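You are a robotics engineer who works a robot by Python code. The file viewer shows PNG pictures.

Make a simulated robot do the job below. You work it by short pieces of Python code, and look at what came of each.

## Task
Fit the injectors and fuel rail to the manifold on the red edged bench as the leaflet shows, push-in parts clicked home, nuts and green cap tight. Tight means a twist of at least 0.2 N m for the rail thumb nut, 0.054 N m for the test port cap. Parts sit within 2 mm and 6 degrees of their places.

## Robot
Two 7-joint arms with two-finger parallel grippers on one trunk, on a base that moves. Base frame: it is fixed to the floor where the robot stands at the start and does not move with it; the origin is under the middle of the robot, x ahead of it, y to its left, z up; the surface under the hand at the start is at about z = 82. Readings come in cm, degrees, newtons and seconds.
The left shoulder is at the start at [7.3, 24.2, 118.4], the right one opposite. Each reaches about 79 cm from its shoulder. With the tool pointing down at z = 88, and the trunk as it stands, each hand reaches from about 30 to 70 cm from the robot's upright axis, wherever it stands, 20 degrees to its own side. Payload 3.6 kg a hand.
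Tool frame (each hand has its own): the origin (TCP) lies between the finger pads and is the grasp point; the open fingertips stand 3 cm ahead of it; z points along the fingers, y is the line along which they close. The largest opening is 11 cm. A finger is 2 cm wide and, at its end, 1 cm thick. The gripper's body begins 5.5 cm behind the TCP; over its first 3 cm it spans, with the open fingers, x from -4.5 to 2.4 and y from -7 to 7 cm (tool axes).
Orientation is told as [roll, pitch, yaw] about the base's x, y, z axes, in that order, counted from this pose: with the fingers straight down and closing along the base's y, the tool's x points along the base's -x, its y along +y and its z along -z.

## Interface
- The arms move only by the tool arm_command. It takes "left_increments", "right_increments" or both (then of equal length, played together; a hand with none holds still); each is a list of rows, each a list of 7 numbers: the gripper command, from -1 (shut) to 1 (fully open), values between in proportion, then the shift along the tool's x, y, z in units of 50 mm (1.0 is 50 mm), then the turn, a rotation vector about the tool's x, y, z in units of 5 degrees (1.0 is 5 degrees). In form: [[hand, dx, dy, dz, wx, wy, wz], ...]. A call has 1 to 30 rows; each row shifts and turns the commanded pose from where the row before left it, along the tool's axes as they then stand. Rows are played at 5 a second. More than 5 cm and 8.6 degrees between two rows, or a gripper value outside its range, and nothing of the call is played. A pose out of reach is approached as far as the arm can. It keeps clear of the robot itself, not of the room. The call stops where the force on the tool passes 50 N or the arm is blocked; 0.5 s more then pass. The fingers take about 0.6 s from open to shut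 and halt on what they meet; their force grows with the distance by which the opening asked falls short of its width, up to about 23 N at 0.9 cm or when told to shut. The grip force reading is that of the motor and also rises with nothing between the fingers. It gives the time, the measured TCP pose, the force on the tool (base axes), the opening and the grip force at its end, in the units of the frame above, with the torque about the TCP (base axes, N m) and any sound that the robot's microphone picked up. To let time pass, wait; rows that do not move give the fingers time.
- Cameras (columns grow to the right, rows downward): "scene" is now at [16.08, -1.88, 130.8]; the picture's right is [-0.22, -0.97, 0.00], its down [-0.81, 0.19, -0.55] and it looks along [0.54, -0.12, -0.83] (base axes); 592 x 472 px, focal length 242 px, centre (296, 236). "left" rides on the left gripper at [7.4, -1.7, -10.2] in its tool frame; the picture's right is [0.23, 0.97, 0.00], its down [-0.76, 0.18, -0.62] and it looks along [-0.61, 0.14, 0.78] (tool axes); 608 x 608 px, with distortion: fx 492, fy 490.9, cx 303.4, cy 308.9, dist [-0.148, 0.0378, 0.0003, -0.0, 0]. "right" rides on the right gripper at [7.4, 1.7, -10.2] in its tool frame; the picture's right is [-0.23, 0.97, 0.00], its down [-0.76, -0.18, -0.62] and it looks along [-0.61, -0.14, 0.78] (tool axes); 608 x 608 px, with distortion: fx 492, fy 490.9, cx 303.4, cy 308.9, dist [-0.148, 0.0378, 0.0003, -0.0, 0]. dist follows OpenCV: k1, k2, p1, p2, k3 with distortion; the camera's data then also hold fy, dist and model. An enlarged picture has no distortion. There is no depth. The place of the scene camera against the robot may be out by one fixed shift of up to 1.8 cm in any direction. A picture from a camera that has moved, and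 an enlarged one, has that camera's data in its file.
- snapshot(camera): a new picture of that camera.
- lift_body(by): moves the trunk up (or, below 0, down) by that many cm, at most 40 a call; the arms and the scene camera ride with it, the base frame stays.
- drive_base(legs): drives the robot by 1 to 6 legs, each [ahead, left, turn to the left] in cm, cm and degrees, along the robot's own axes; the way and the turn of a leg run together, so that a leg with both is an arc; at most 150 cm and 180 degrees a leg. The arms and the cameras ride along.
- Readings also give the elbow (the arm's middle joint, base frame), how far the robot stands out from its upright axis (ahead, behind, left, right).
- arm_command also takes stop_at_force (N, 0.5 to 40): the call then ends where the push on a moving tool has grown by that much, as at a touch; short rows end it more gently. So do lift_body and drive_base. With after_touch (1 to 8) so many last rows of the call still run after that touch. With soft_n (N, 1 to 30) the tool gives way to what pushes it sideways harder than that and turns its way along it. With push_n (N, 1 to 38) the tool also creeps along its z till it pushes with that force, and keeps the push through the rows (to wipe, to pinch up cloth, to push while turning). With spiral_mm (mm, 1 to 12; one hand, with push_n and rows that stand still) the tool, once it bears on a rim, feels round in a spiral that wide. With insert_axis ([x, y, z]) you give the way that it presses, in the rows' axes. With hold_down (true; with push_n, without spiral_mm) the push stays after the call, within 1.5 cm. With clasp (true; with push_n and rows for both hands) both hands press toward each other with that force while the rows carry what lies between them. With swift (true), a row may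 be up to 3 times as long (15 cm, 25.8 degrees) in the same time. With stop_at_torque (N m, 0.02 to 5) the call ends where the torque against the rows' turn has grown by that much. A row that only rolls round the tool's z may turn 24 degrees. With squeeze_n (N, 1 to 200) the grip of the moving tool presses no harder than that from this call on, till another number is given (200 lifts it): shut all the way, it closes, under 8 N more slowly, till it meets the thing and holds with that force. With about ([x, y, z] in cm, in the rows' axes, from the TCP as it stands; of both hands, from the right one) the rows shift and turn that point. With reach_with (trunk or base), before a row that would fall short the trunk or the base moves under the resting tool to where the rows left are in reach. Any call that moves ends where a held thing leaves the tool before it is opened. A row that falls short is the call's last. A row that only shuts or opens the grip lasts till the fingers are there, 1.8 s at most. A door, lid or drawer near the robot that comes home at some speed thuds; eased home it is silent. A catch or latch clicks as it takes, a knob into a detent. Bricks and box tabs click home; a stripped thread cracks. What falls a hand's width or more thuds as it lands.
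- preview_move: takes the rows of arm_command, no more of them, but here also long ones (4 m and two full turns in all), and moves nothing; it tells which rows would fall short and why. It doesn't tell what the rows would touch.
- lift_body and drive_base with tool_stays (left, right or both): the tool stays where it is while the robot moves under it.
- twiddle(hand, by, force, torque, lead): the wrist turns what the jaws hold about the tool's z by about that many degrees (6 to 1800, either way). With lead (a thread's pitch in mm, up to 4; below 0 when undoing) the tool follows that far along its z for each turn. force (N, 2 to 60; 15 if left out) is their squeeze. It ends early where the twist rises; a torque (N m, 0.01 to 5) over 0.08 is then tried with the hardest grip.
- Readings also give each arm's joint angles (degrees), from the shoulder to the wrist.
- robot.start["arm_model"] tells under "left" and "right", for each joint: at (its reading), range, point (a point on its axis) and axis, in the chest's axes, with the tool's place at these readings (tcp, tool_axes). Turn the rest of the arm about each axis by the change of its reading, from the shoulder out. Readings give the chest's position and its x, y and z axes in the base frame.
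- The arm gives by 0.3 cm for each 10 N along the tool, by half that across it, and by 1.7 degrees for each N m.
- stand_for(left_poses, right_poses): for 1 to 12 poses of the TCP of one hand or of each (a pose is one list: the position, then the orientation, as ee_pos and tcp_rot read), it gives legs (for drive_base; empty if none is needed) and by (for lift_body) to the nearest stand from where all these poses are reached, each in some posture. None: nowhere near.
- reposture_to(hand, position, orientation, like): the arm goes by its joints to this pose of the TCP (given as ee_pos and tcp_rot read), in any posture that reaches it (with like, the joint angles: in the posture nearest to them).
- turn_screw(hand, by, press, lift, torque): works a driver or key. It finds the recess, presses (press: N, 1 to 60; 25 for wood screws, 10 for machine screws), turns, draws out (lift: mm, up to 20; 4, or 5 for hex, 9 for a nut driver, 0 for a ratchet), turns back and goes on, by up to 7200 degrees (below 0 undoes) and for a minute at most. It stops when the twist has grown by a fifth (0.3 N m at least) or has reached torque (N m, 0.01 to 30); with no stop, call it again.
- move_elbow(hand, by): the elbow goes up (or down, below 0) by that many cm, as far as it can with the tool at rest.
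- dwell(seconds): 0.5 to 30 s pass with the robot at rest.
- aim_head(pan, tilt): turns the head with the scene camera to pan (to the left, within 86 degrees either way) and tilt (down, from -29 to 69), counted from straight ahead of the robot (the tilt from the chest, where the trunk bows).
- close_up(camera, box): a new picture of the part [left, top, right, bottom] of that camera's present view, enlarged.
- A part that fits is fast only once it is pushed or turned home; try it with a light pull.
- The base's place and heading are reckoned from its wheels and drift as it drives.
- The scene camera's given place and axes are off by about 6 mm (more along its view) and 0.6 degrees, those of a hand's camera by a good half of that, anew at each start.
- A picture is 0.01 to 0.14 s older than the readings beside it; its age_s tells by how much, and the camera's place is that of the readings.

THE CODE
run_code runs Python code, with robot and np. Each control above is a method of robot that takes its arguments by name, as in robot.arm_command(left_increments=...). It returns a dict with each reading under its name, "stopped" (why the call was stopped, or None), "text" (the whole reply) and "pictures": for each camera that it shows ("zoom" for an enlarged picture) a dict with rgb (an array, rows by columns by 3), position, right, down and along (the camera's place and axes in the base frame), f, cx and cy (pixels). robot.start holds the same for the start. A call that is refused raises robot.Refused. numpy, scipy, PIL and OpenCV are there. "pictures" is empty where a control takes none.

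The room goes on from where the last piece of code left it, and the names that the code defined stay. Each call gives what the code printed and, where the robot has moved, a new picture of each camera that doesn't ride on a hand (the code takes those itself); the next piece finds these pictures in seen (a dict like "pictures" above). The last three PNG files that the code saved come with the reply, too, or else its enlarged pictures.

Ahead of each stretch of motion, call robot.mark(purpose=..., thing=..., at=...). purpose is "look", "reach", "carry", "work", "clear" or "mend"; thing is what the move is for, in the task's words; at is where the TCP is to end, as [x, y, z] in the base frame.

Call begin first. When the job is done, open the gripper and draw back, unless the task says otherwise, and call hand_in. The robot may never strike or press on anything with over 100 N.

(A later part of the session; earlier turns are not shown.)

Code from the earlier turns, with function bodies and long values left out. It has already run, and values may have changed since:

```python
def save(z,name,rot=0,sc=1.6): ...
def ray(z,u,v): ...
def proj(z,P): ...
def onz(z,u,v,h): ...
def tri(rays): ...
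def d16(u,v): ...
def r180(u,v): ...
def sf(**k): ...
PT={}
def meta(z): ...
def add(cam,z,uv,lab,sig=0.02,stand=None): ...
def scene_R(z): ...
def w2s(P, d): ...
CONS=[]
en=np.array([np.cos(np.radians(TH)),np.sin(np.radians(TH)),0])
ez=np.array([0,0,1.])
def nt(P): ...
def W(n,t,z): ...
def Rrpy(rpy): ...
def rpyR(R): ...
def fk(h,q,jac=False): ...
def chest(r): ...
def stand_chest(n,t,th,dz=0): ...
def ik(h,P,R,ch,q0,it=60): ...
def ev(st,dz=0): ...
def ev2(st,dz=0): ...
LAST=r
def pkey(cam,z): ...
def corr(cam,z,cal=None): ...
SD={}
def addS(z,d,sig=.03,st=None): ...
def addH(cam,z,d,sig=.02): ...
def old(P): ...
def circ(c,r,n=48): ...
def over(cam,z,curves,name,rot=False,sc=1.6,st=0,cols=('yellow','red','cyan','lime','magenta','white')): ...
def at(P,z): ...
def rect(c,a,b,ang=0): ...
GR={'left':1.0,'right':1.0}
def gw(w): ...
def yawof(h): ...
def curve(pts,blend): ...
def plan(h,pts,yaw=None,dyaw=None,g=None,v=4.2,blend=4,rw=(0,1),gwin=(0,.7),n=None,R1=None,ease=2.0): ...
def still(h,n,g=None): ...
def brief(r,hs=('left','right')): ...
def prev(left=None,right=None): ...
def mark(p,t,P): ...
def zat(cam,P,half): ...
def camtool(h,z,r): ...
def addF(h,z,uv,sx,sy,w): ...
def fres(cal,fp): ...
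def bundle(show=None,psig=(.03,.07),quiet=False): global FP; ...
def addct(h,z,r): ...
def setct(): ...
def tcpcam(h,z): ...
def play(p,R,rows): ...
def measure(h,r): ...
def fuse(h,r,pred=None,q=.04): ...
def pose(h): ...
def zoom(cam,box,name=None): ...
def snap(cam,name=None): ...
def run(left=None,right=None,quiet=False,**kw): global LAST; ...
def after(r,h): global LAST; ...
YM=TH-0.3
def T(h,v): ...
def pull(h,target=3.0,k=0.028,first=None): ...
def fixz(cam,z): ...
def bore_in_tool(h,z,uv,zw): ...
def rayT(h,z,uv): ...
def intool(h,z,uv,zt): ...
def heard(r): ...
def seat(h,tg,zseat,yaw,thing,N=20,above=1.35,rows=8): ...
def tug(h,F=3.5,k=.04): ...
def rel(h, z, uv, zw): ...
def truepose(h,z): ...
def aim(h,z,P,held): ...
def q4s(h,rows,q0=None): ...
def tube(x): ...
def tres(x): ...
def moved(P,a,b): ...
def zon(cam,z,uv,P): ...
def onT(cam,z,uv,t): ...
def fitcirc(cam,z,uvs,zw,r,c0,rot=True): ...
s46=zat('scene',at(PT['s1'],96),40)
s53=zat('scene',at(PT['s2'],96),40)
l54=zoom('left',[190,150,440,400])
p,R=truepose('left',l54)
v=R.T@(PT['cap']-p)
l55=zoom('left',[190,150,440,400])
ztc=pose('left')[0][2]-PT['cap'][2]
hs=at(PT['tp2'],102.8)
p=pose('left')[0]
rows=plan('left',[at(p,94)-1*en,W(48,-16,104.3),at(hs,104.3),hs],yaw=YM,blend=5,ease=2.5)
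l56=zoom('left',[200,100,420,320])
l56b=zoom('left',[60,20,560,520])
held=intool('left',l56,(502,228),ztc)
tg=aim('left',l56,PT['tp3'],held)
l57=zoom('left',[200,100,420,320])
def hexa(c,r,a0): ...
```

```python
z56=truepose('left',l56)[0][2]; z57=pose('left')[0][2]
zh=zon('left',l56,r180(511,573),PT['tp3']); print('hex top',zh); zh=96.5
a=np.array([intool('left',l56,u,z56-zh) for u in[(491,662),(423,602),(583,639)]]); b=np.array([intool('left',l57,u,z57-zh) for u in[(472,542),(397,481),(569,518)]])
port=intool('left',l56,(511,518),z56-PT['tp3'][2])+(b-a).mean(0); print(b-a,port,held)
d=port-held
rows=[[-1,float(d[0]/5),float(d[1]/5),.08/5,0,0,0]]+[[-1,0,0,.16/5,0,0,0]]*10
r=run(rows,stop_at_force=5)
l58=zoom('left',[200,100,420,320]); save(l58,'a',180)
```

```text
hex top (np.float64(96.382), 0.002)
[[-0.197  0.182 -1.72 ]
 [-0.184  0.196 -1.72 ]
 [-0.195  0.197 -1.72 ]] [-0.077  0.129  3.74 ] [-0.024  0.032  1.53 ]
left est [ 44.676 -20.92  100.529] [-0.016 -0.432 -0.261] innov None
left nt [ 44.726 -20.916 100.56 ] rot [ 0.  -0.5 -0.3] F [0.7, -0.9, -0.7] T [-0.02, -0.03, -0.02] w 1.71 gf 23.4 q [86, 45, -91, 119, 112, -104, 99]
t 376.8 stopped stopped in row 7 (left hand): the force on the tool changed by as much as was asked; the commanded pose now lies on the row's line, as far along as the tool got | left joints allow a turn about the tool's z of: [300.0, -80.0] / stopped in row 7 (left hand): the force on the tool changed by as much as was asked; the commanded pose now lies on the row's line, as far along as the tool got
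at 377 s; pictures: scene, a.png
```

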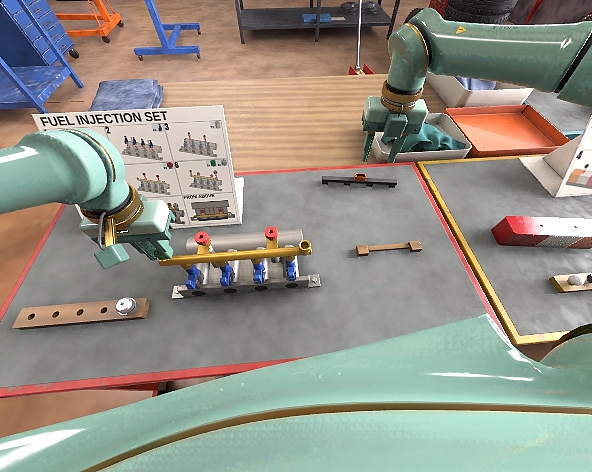

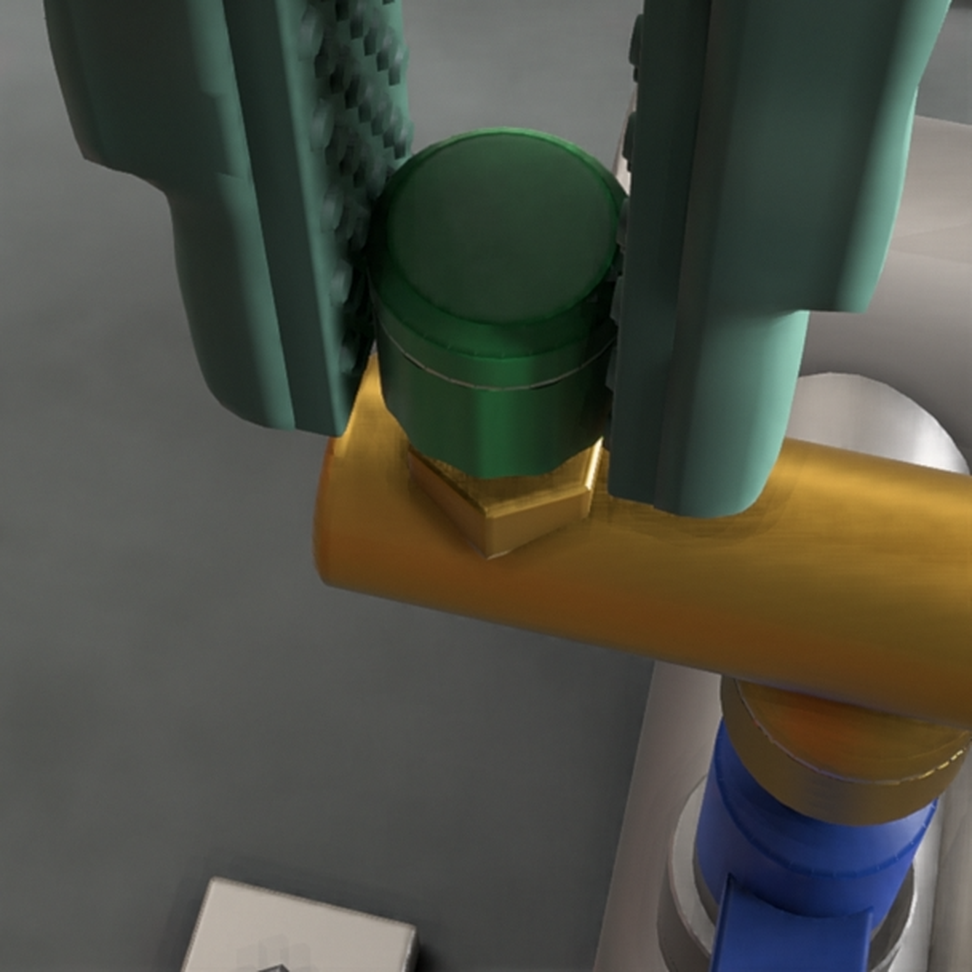

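```python
z58=pose('left')[0][2]
b=np.array([intool('left',l58,u,z58-zh) for u in[(487,514),(587,490)]]); port=intool('left',l56,(511,518),z56-PT['tp3'][2])+(b-a[[0,2]]).mean(0); print(b-a[[0,2]],port,held,intool('left',l58,(502,228),ztc))
s58=zat('scene',at(PT['tp3'],97.5),36); save(s58,'a')
c=at(PT['tp3'],96.4)
over('left',l58,[circ(T('left',held+[0,0,1.85]),.9),circ(T('left',[port[0],port[1],z58-96.4]),.8),circ(T('left',held),.76)],'b',True)
```

```text
[[-0.14   0.046 -2.368]
 [-0.132  0.064 -2.368]] [-0.02  -0.008  3.092] [-0.024  0.032  1.53 ] [-0.024  0.032  1.53 ]
at 377 s; pictures: a.png, b.png
```

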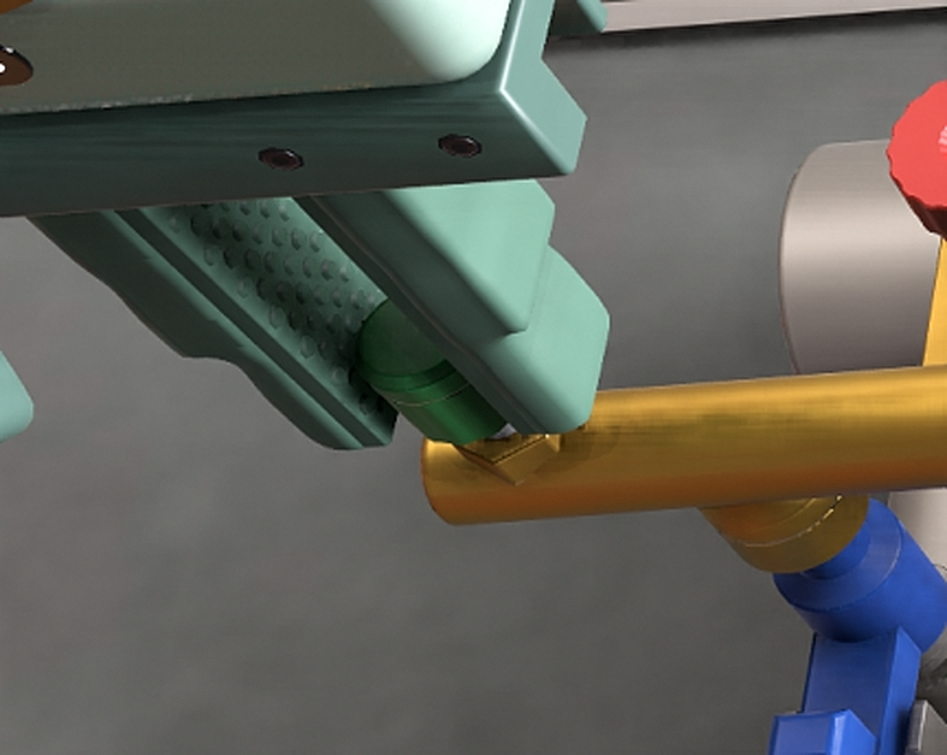

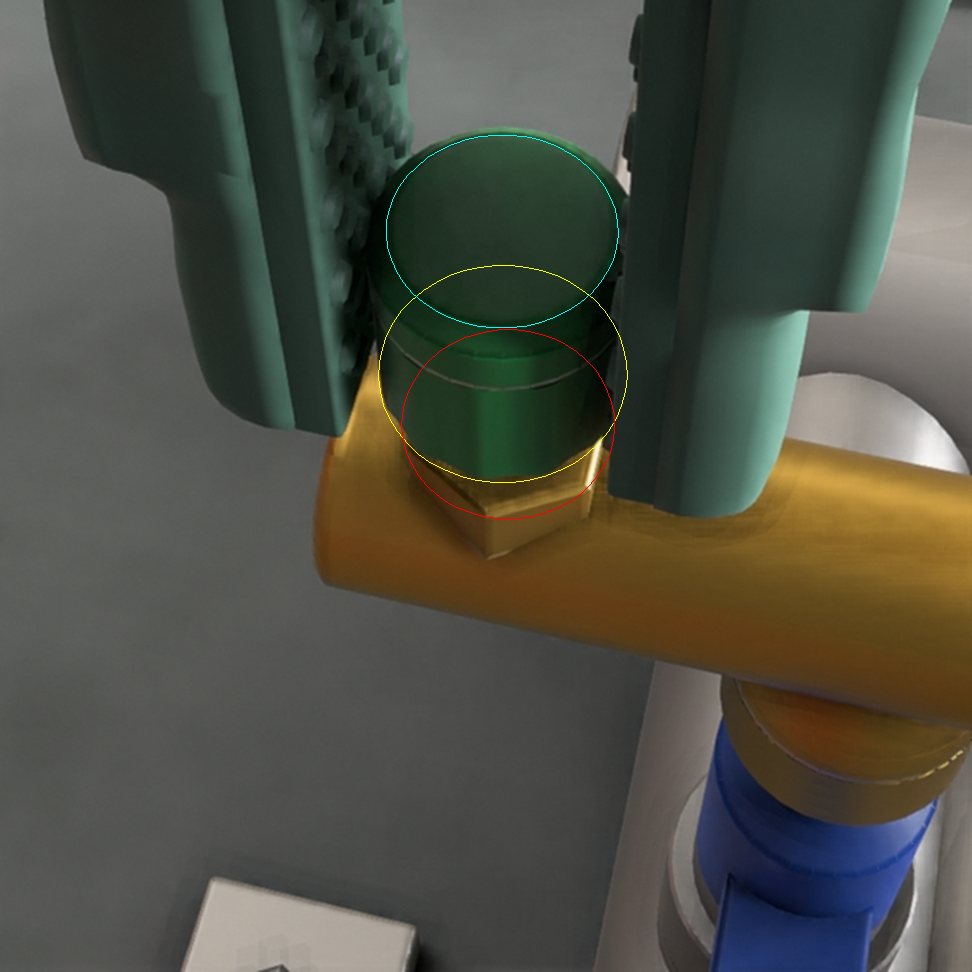

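```python
rows=[[-1,0,-.035/5,.05/5,0,0,0]]+[[-1,0,0,.15/5,0,0,0]]*6
r=run(rows,stop_at_force=9)
l59=zoom('left',[200,100,420,320]); save(l59,'a',180)
```

```text
left est [ 44.733 -20.905  99.989] [ 0.027 -0.353 -0.14 ] innov None
left nt [ 44.796 -20.922  99.9  ] rot [ 0.  -0.3 -0.1] F [-0.6, 0.5, 2.0] T [-0.02, 0.0, -0.02] w 1.71 gf 22.9 q [85, 45, -91, 119, 112, -104, 99]
t 379.0 stopped stopped in row 7 (left hand): the force on the tool changed by as much as was asked; the commanded pose now lies on the row's line, as far along as the tool got | left joints allow a turn about the tool's z of: [300.0, -80.0] / stopped in row 7 (left hand): the force on the tool changed by as much as was asked; the commanded pose now lies on the row's line, as far along as the tool got
at 379 s; pictures: scene, a.png
```

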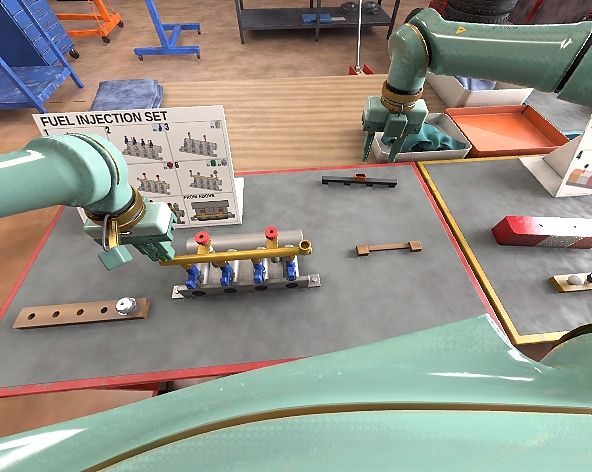

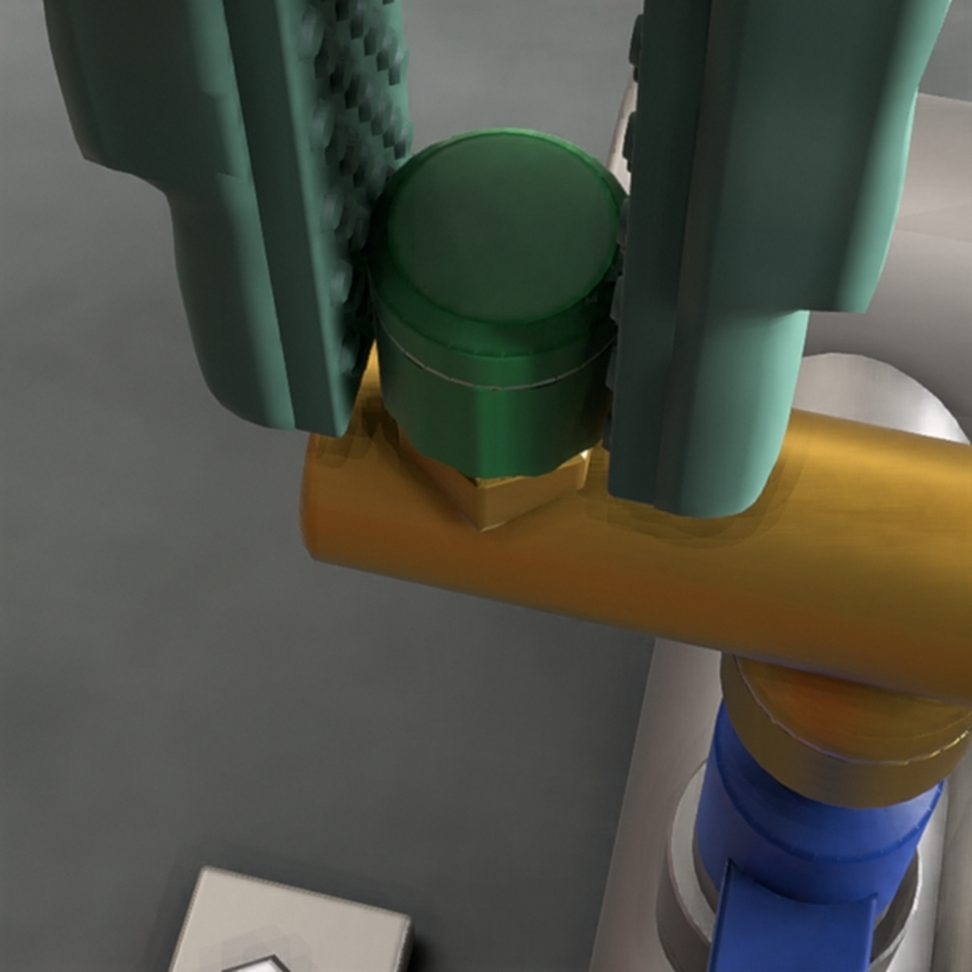

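```python
mark('work','test port cap',at(PT['tp3'],99.7))
r=robot.twiddle(hand='left',by=1440,force=15,torque=0.09,lead=0.8); after(r,'left')
GR['left']=gw(r['left_grip_width'])
l60=zoom('left',[180,100,440,360]); save(l60,'a',180)
s60=zat('scene',at(PT['tp3'],97.5),36); save(s60,'b')
```

```text
left est [ 44.737 -20.888  99.691] [   0.185    0.301 -126.263]
left nt [ 44.75  -20.942  99.66 ] rot [   0.2    0.3 -126.3] F [-0.7, -0.5, 0.4] T [0.01, 0.0, -0.02] w 2.84 gf 0.1 q [86, 45, -94, 119, 111, -102, -28]
t 438.3 stopped the twist at the wrist rose to the torque asked for | fingers rolled: 1080.0 / strokes: 8 / stopped: the twist at the wrist rose to the torque asked for
at 438 s; pictures: scene, a.png, b.png
```

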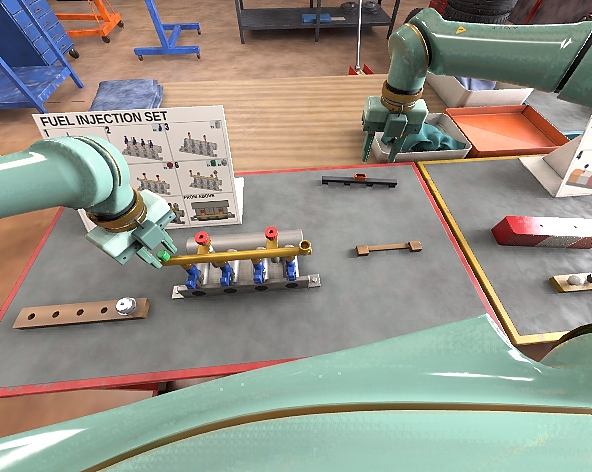

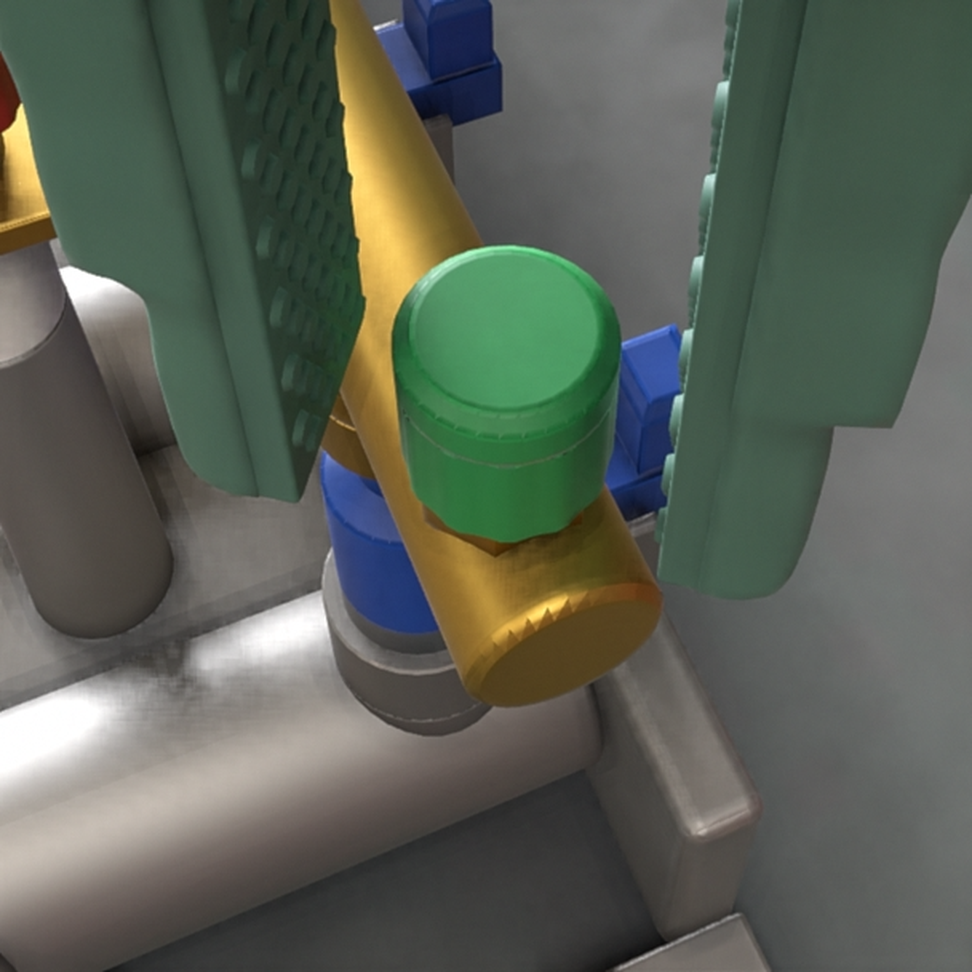

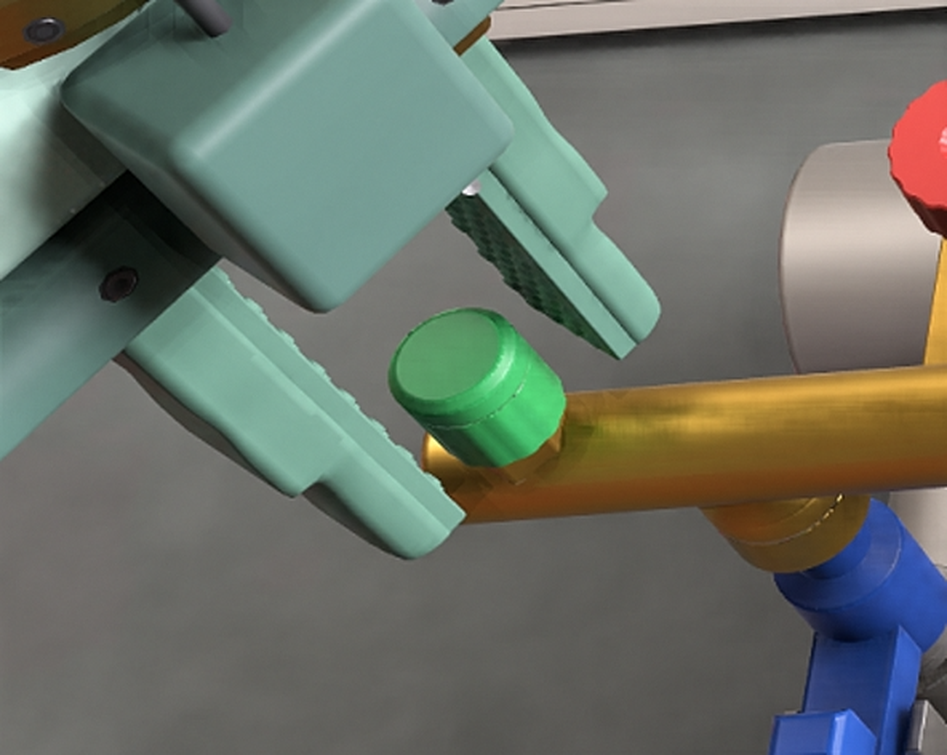

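```python
print('cap top',zon('scene',s60,d16(444,356),PT['tp3']),nt(PT['reg']))
hn=at(PT['reg'],92.5); mark('reach','regulator',hn)
rows=plan('left',[at(pose('left')[0],103.5),W(40.5,-10,101),hn],yaw=YM-110,g=gw(5.2),blend=3,rw=(.2,.9),gwin=(.3,.9)); prev(rows)
run(rows)
l61=zat('left',PT['reg']-1.5*ez,120); save(l61,'a',180)
s61=zoom('scene',[255,215,335,279]); save(s61,'b')
```

```text
cap top (np.float64(98.285), 0.044) [39.804 -8.502 87.521]
8 rows: every row is in reach
left est [39.702 -8.537 92.414] [   0.063    0.128 -110.36 ] innov [-0.14  -0.087 -0.131]
left nt [39.683 -8.65  92.33 ] rot [   0.1    0.1 -110.4] F [-0.2, -0.2, 0.7] T [0.0, 0.02, 0.03] w 5.15 gf 0.0 q [74, 67, -95, 121, 95, -88, -35]
t 440.3 stopped None | left joints allow a turn about the tool's z of: [130.0, -200.0]
at 440 s; pictures: scene, a.png, b.png
```

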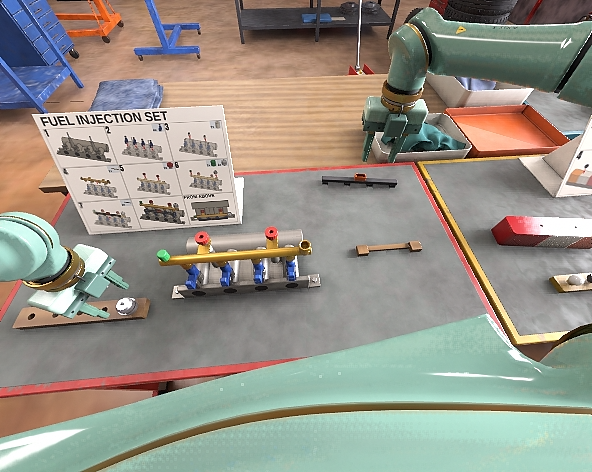

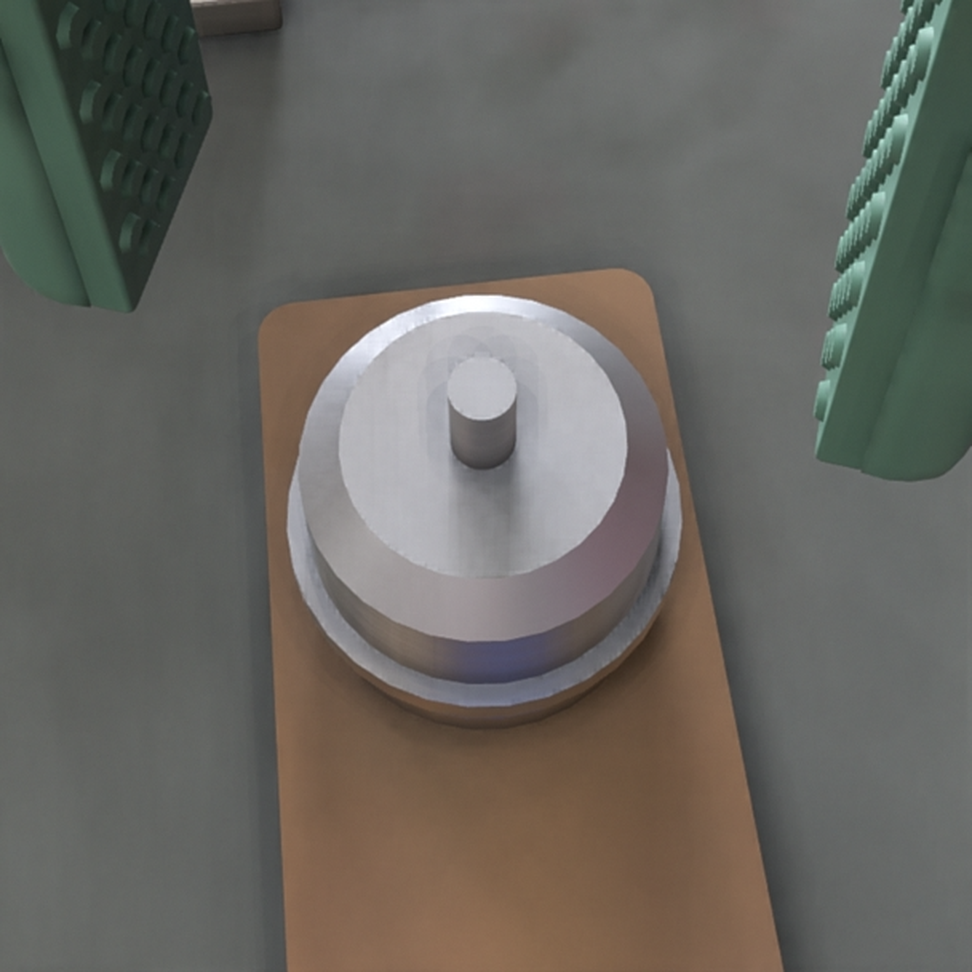

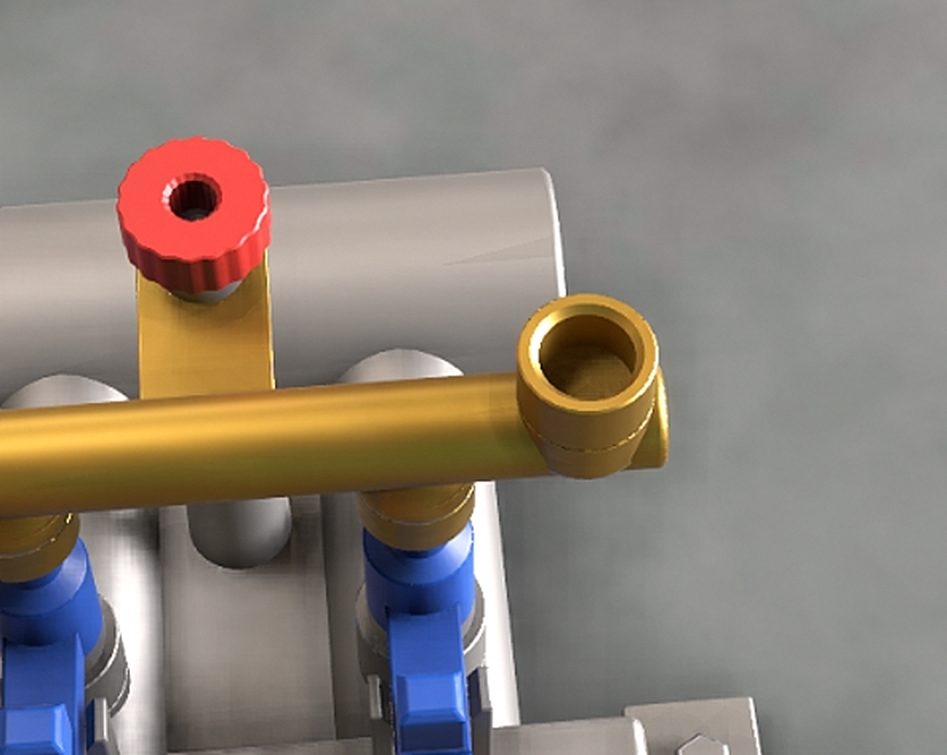

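```python
addH('left',l61,dict(reg=(482,388)))
addS(s61,dict(n2=(194,198),cup3=(588,351),k4=(432,695))); addS(s53,dict(n2=(471,345),cup3=(867,502)))
PT['n2']=at(PT['s2'],97.05); PT['cup3']=PT['cup2'].copy()
CONS.append(lambda P:[(P['cup3']-P['tp3'])[2]/.05]+list((P['n2']-P['s2'])[:2]/.03))
bundle(['reg','cup3','n1','n2'],psig=(.045,.08),quiet=True)
g=rel('left',l61,(482,388),PT['reg'][2]); print(nt(g)); g=at(g,87.2)
P=PT['reg']; over('left',l61,[circ(at(P,86.65),1.3),circ(at(P,86.2),1.7),circ(at(P,85.2),1.88),circ(at(P,83.75),1.7)],'b',True)
mark('reach','regulator',g)
run(plan('left',[at(g,90.5),g],yaw=YM-110,g=gw(4.8),v=1.7,blend=.8,ease=1.5))
l62=zoom('left',[150,150,470,470]); save(l62,'a',180)
```

```text
chi2 463.5 dof 486 drift [-0.189  0.584  0.287] finger [0.967 0.096 2.981] fres 1.5
cup3 [ 44.548 -48.519  97.438] [0.064 0.035 0.117] n 2 maxres 0.017
n1 [ 48.694 -27.549  97.007] [0.029 0.023 0.102] n 2 maxres 0.029
n2 [ 48.609 -41.962  97.051] [0.033 0.028 0.12 ] n 2 maxres 0.019
reg [39.804 -8.507 87.527] [0.021 0.019 0.095] n 6 maxres 0.087
OUT cap scene 0.101
OUT c4 scene 0.124
[39.824 -8.542 87.527]
left est [39.855 -8.554 87.202] [   0.016    0.031 -110.358] innov [ 0.054 -0.008  0.003]
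left nt [39.906 -8.487 87.17 ] rot [   0.     0.  -110.4] F [1.1, 0.7, 0.2] T [0.02, 0.03, 0.01] w 4.86 gf 0.1 q [68, 63, -96, 115, 88, -81, -38]
t 441.7 stopped None | left joints allow a turn about the tool's z of: [130.0, -210.0]
at 442 s; pictures: scene, b.png, a.png
```

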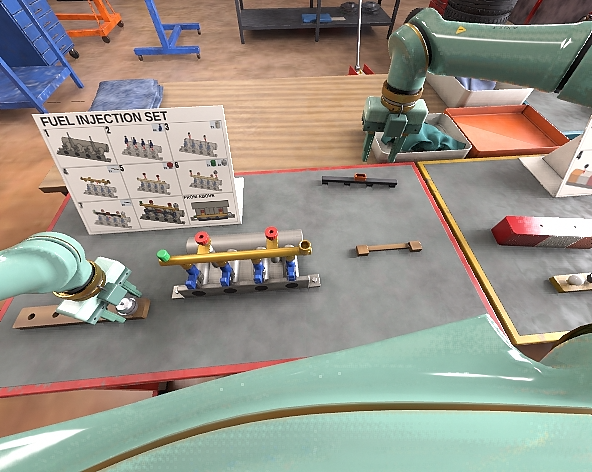

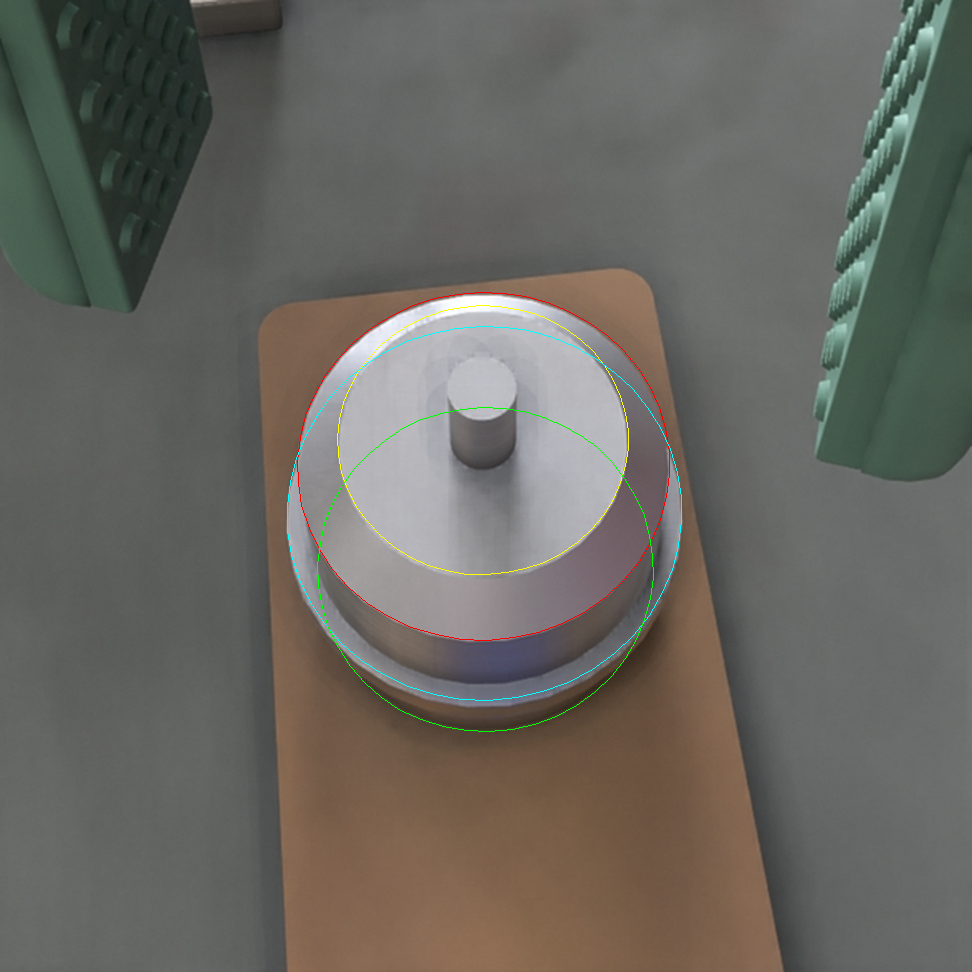

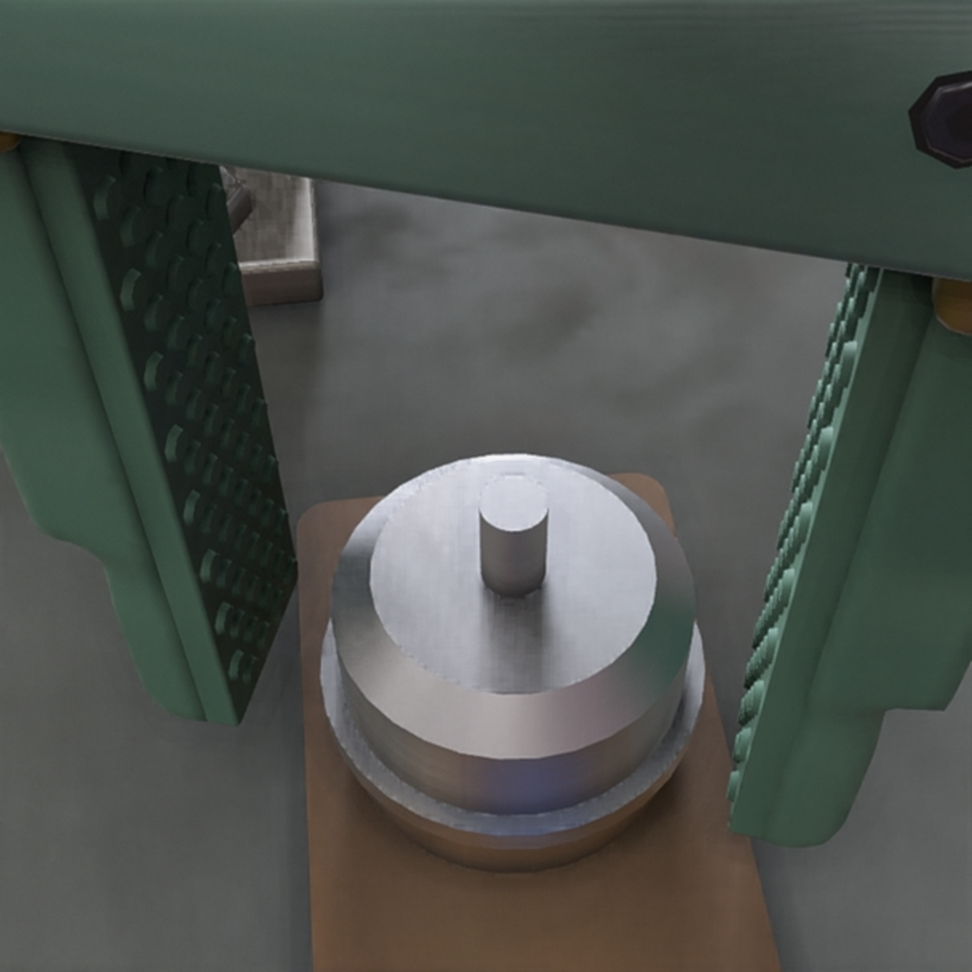

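```python
addH('left',l62,dict(reg=(514,503)))
run(still('left',1,-1)); zgr=pose('left')[0][2]
l63=zoom('left',[150,150,470,470]); save(l63,'a',180)
assert 3.3<LAST['left_grip_width']<3.9
hs=at(PT['cup3'],105); mark('carry','regulator',hs)
p=pose('left')[0]
rows=plan('left',[at(p,99),W(41,-22,106),at(hs,106.5),hs],yaw=YM-110,blend=5,ease=3); prev(rows)
run(rows)
l64=zoom('left',[170,90,450,370]); save(l64,'b',180)
s64=zoom('scene',[255,205,335,269]); save(s64,'c')
```

```text
left est [39.831 -8.501 87.269] [  -0.2      0.071 -110.028] innov None
left nt [39.958 -8.53  87.26 ] rot [  -0.2    0.1 -110. ] F [-3.5, -0.4, -0.1] T [0.03, 0.09, 0.01] w 3.69 gf 23.0 q [68, 63, -96, 115, 88, -81, -38]
t 442.3 stopped None | left joints allow a turn about the tool's z of: [130.0, -210.0]
16 rows: every row is in reach
left est [ 44.435 -48.527 105.149] [   0.107   -0.14  -110.359] innov [-0.164 -0.051  0.227]
left nt [ 44.336 -48.547 105.21 ] rot [   0.1   -0.2 -110.4] F [-0.2, 0.4, 0.0] T [0.01, -0.03, -0.01] w 3.69 gf 23.2 q [97, -4, -95, 93, 123, -101, 10]
t 446.6 stopped None | left joints allow a turn about the tool's z of: [210.0, -200.0]
at 447 s; pictures: scene, a.png, b.png, c.png
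```

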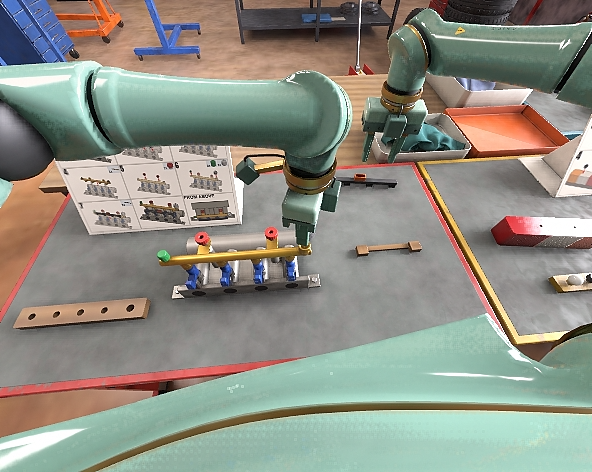

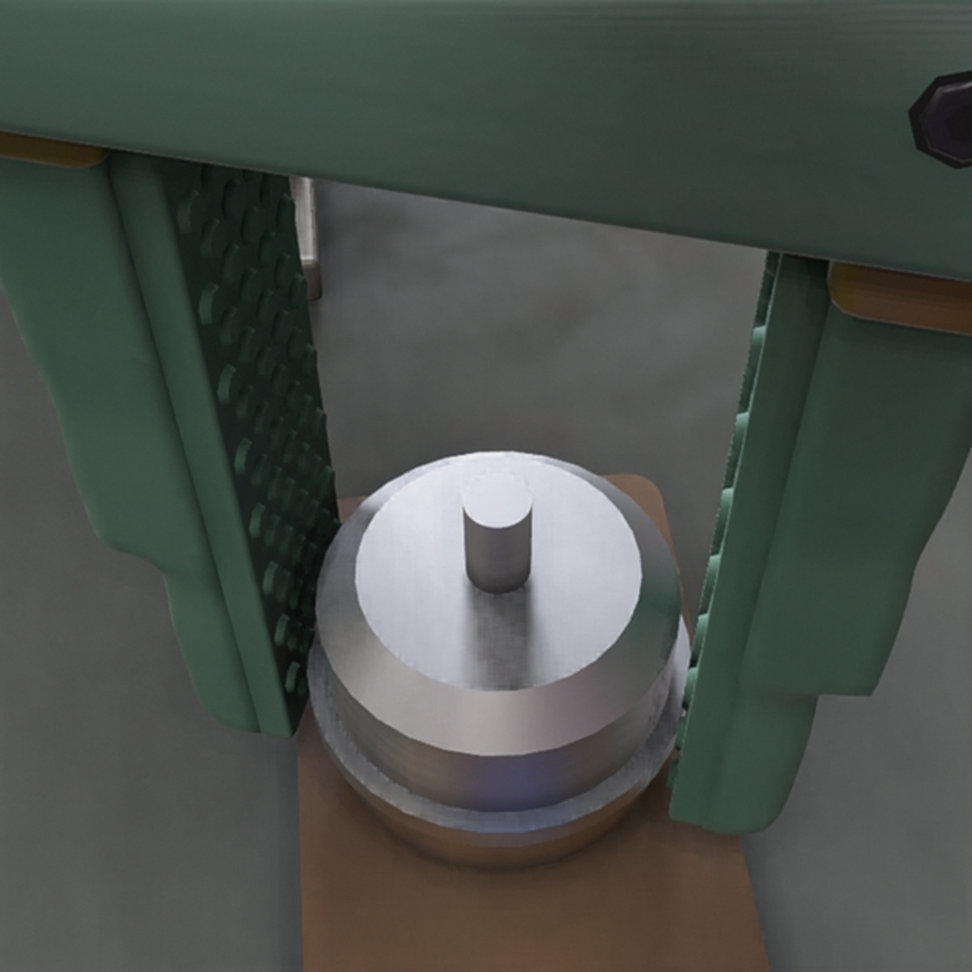

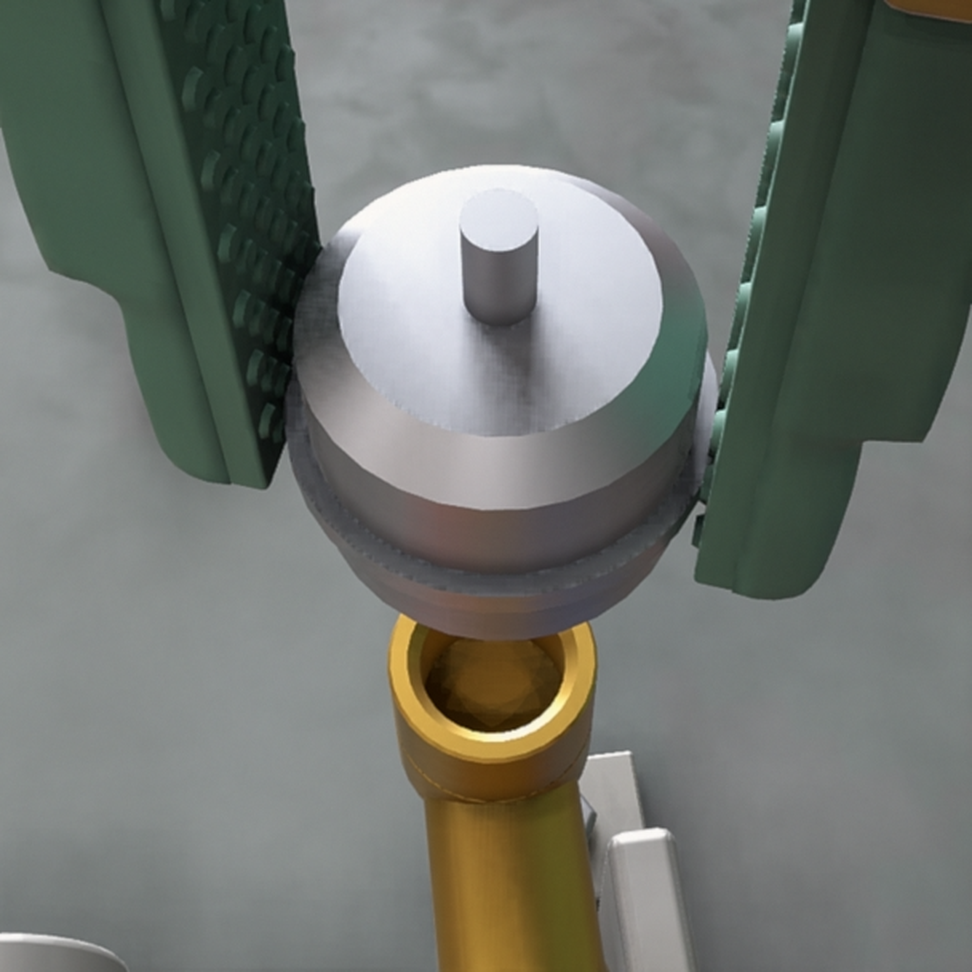

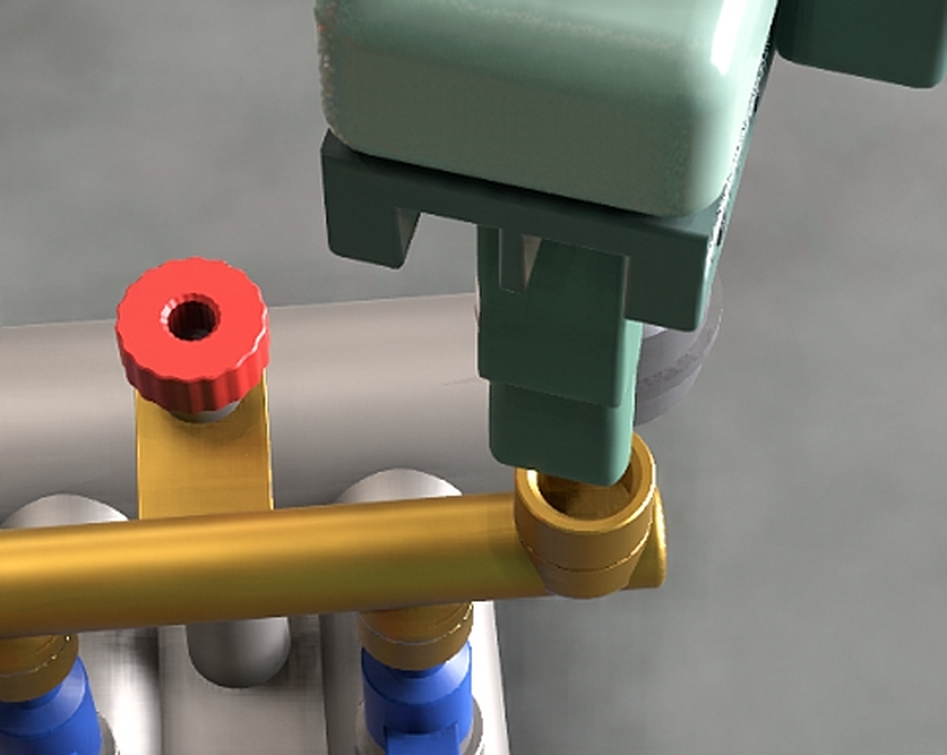

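```python
import inspect
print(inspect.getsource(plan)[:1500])
print(pose('left'), GR, yawof('left'), YM)
l65=zat('left',PT['cup3'],110); save(l65,'a',180)
l65f=snap('left'); save(l65f,'b',180)
s65=zat('scene',PT['cup3']+[0,0,3],40); save(s65,'c')
for k in ['cup3','reg']: print(k,nt(PT[k]),SD.get(k))
print(sorted(PT))
```

```text
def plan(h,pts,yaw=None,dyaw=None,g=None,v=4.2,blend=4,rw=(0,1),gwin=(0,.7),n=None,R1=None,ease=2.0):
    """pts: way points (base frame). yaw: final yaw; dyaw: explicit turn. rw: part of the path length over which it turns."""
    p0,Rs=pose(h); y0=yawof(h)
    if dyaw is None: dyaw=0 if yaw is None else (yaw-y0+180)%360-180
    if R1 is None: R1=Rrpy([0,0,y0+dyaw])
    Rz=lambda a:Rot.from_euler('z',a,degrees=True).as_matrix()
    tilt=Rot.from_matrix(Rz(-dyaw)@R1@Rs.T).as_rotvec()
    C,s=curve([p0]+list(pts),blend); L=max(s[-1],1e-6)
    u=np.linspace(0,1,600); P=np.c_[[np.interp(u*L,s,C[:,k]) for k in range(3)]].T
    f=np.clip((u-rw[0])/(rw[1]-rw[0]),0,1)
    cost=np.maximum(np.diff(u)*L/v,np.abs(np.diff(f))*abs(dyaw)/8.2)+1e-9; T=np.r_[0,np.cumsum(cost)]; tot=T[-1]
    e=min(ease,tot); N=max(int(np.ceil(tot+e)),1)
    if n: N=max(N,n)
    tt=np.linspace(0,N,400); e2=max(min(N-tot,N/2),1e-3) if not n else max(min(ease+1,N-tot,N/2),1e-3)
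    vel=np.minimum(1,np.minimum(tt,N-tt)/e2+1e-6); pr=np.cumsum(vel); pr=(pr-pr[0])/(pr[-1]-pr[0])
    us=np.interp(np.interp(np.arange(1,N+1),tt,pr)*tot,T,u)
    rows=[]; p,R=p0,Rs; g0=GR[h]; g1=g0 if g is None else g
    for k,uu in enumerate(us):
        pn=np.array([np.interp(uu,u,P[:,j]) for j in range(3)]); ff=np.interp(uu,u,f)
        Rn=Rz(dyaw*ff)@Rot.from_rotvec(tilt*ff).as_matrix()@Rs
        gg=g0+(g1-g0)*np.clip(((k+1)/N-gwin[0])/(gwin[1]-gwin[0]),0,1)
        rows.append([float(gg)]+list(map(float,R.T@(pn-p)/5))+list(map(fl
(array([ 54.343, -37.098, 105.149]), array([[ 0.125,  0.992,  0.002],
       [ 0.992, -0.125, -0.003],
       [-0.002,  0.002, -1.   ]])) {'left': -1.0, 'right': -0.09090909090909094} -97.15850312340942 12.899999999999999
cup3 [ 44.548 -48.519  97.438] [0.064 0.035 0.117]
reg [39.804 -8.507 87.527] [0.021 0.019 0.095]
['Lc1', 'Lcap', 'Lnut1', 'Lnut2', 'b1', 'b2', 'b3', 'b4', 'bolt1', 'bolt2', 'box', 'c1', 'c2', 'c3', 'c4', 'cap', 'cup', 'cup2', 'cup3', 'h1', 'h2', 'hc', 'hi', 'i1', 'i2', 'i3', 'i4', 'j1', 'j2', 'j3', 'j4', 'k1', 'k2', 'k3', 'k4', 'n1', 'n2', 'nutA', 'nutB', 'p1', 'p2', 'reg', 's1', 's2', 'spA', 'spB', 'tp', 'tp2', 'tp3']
at 447 s; pictures: a.png, b.png, c.png
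```

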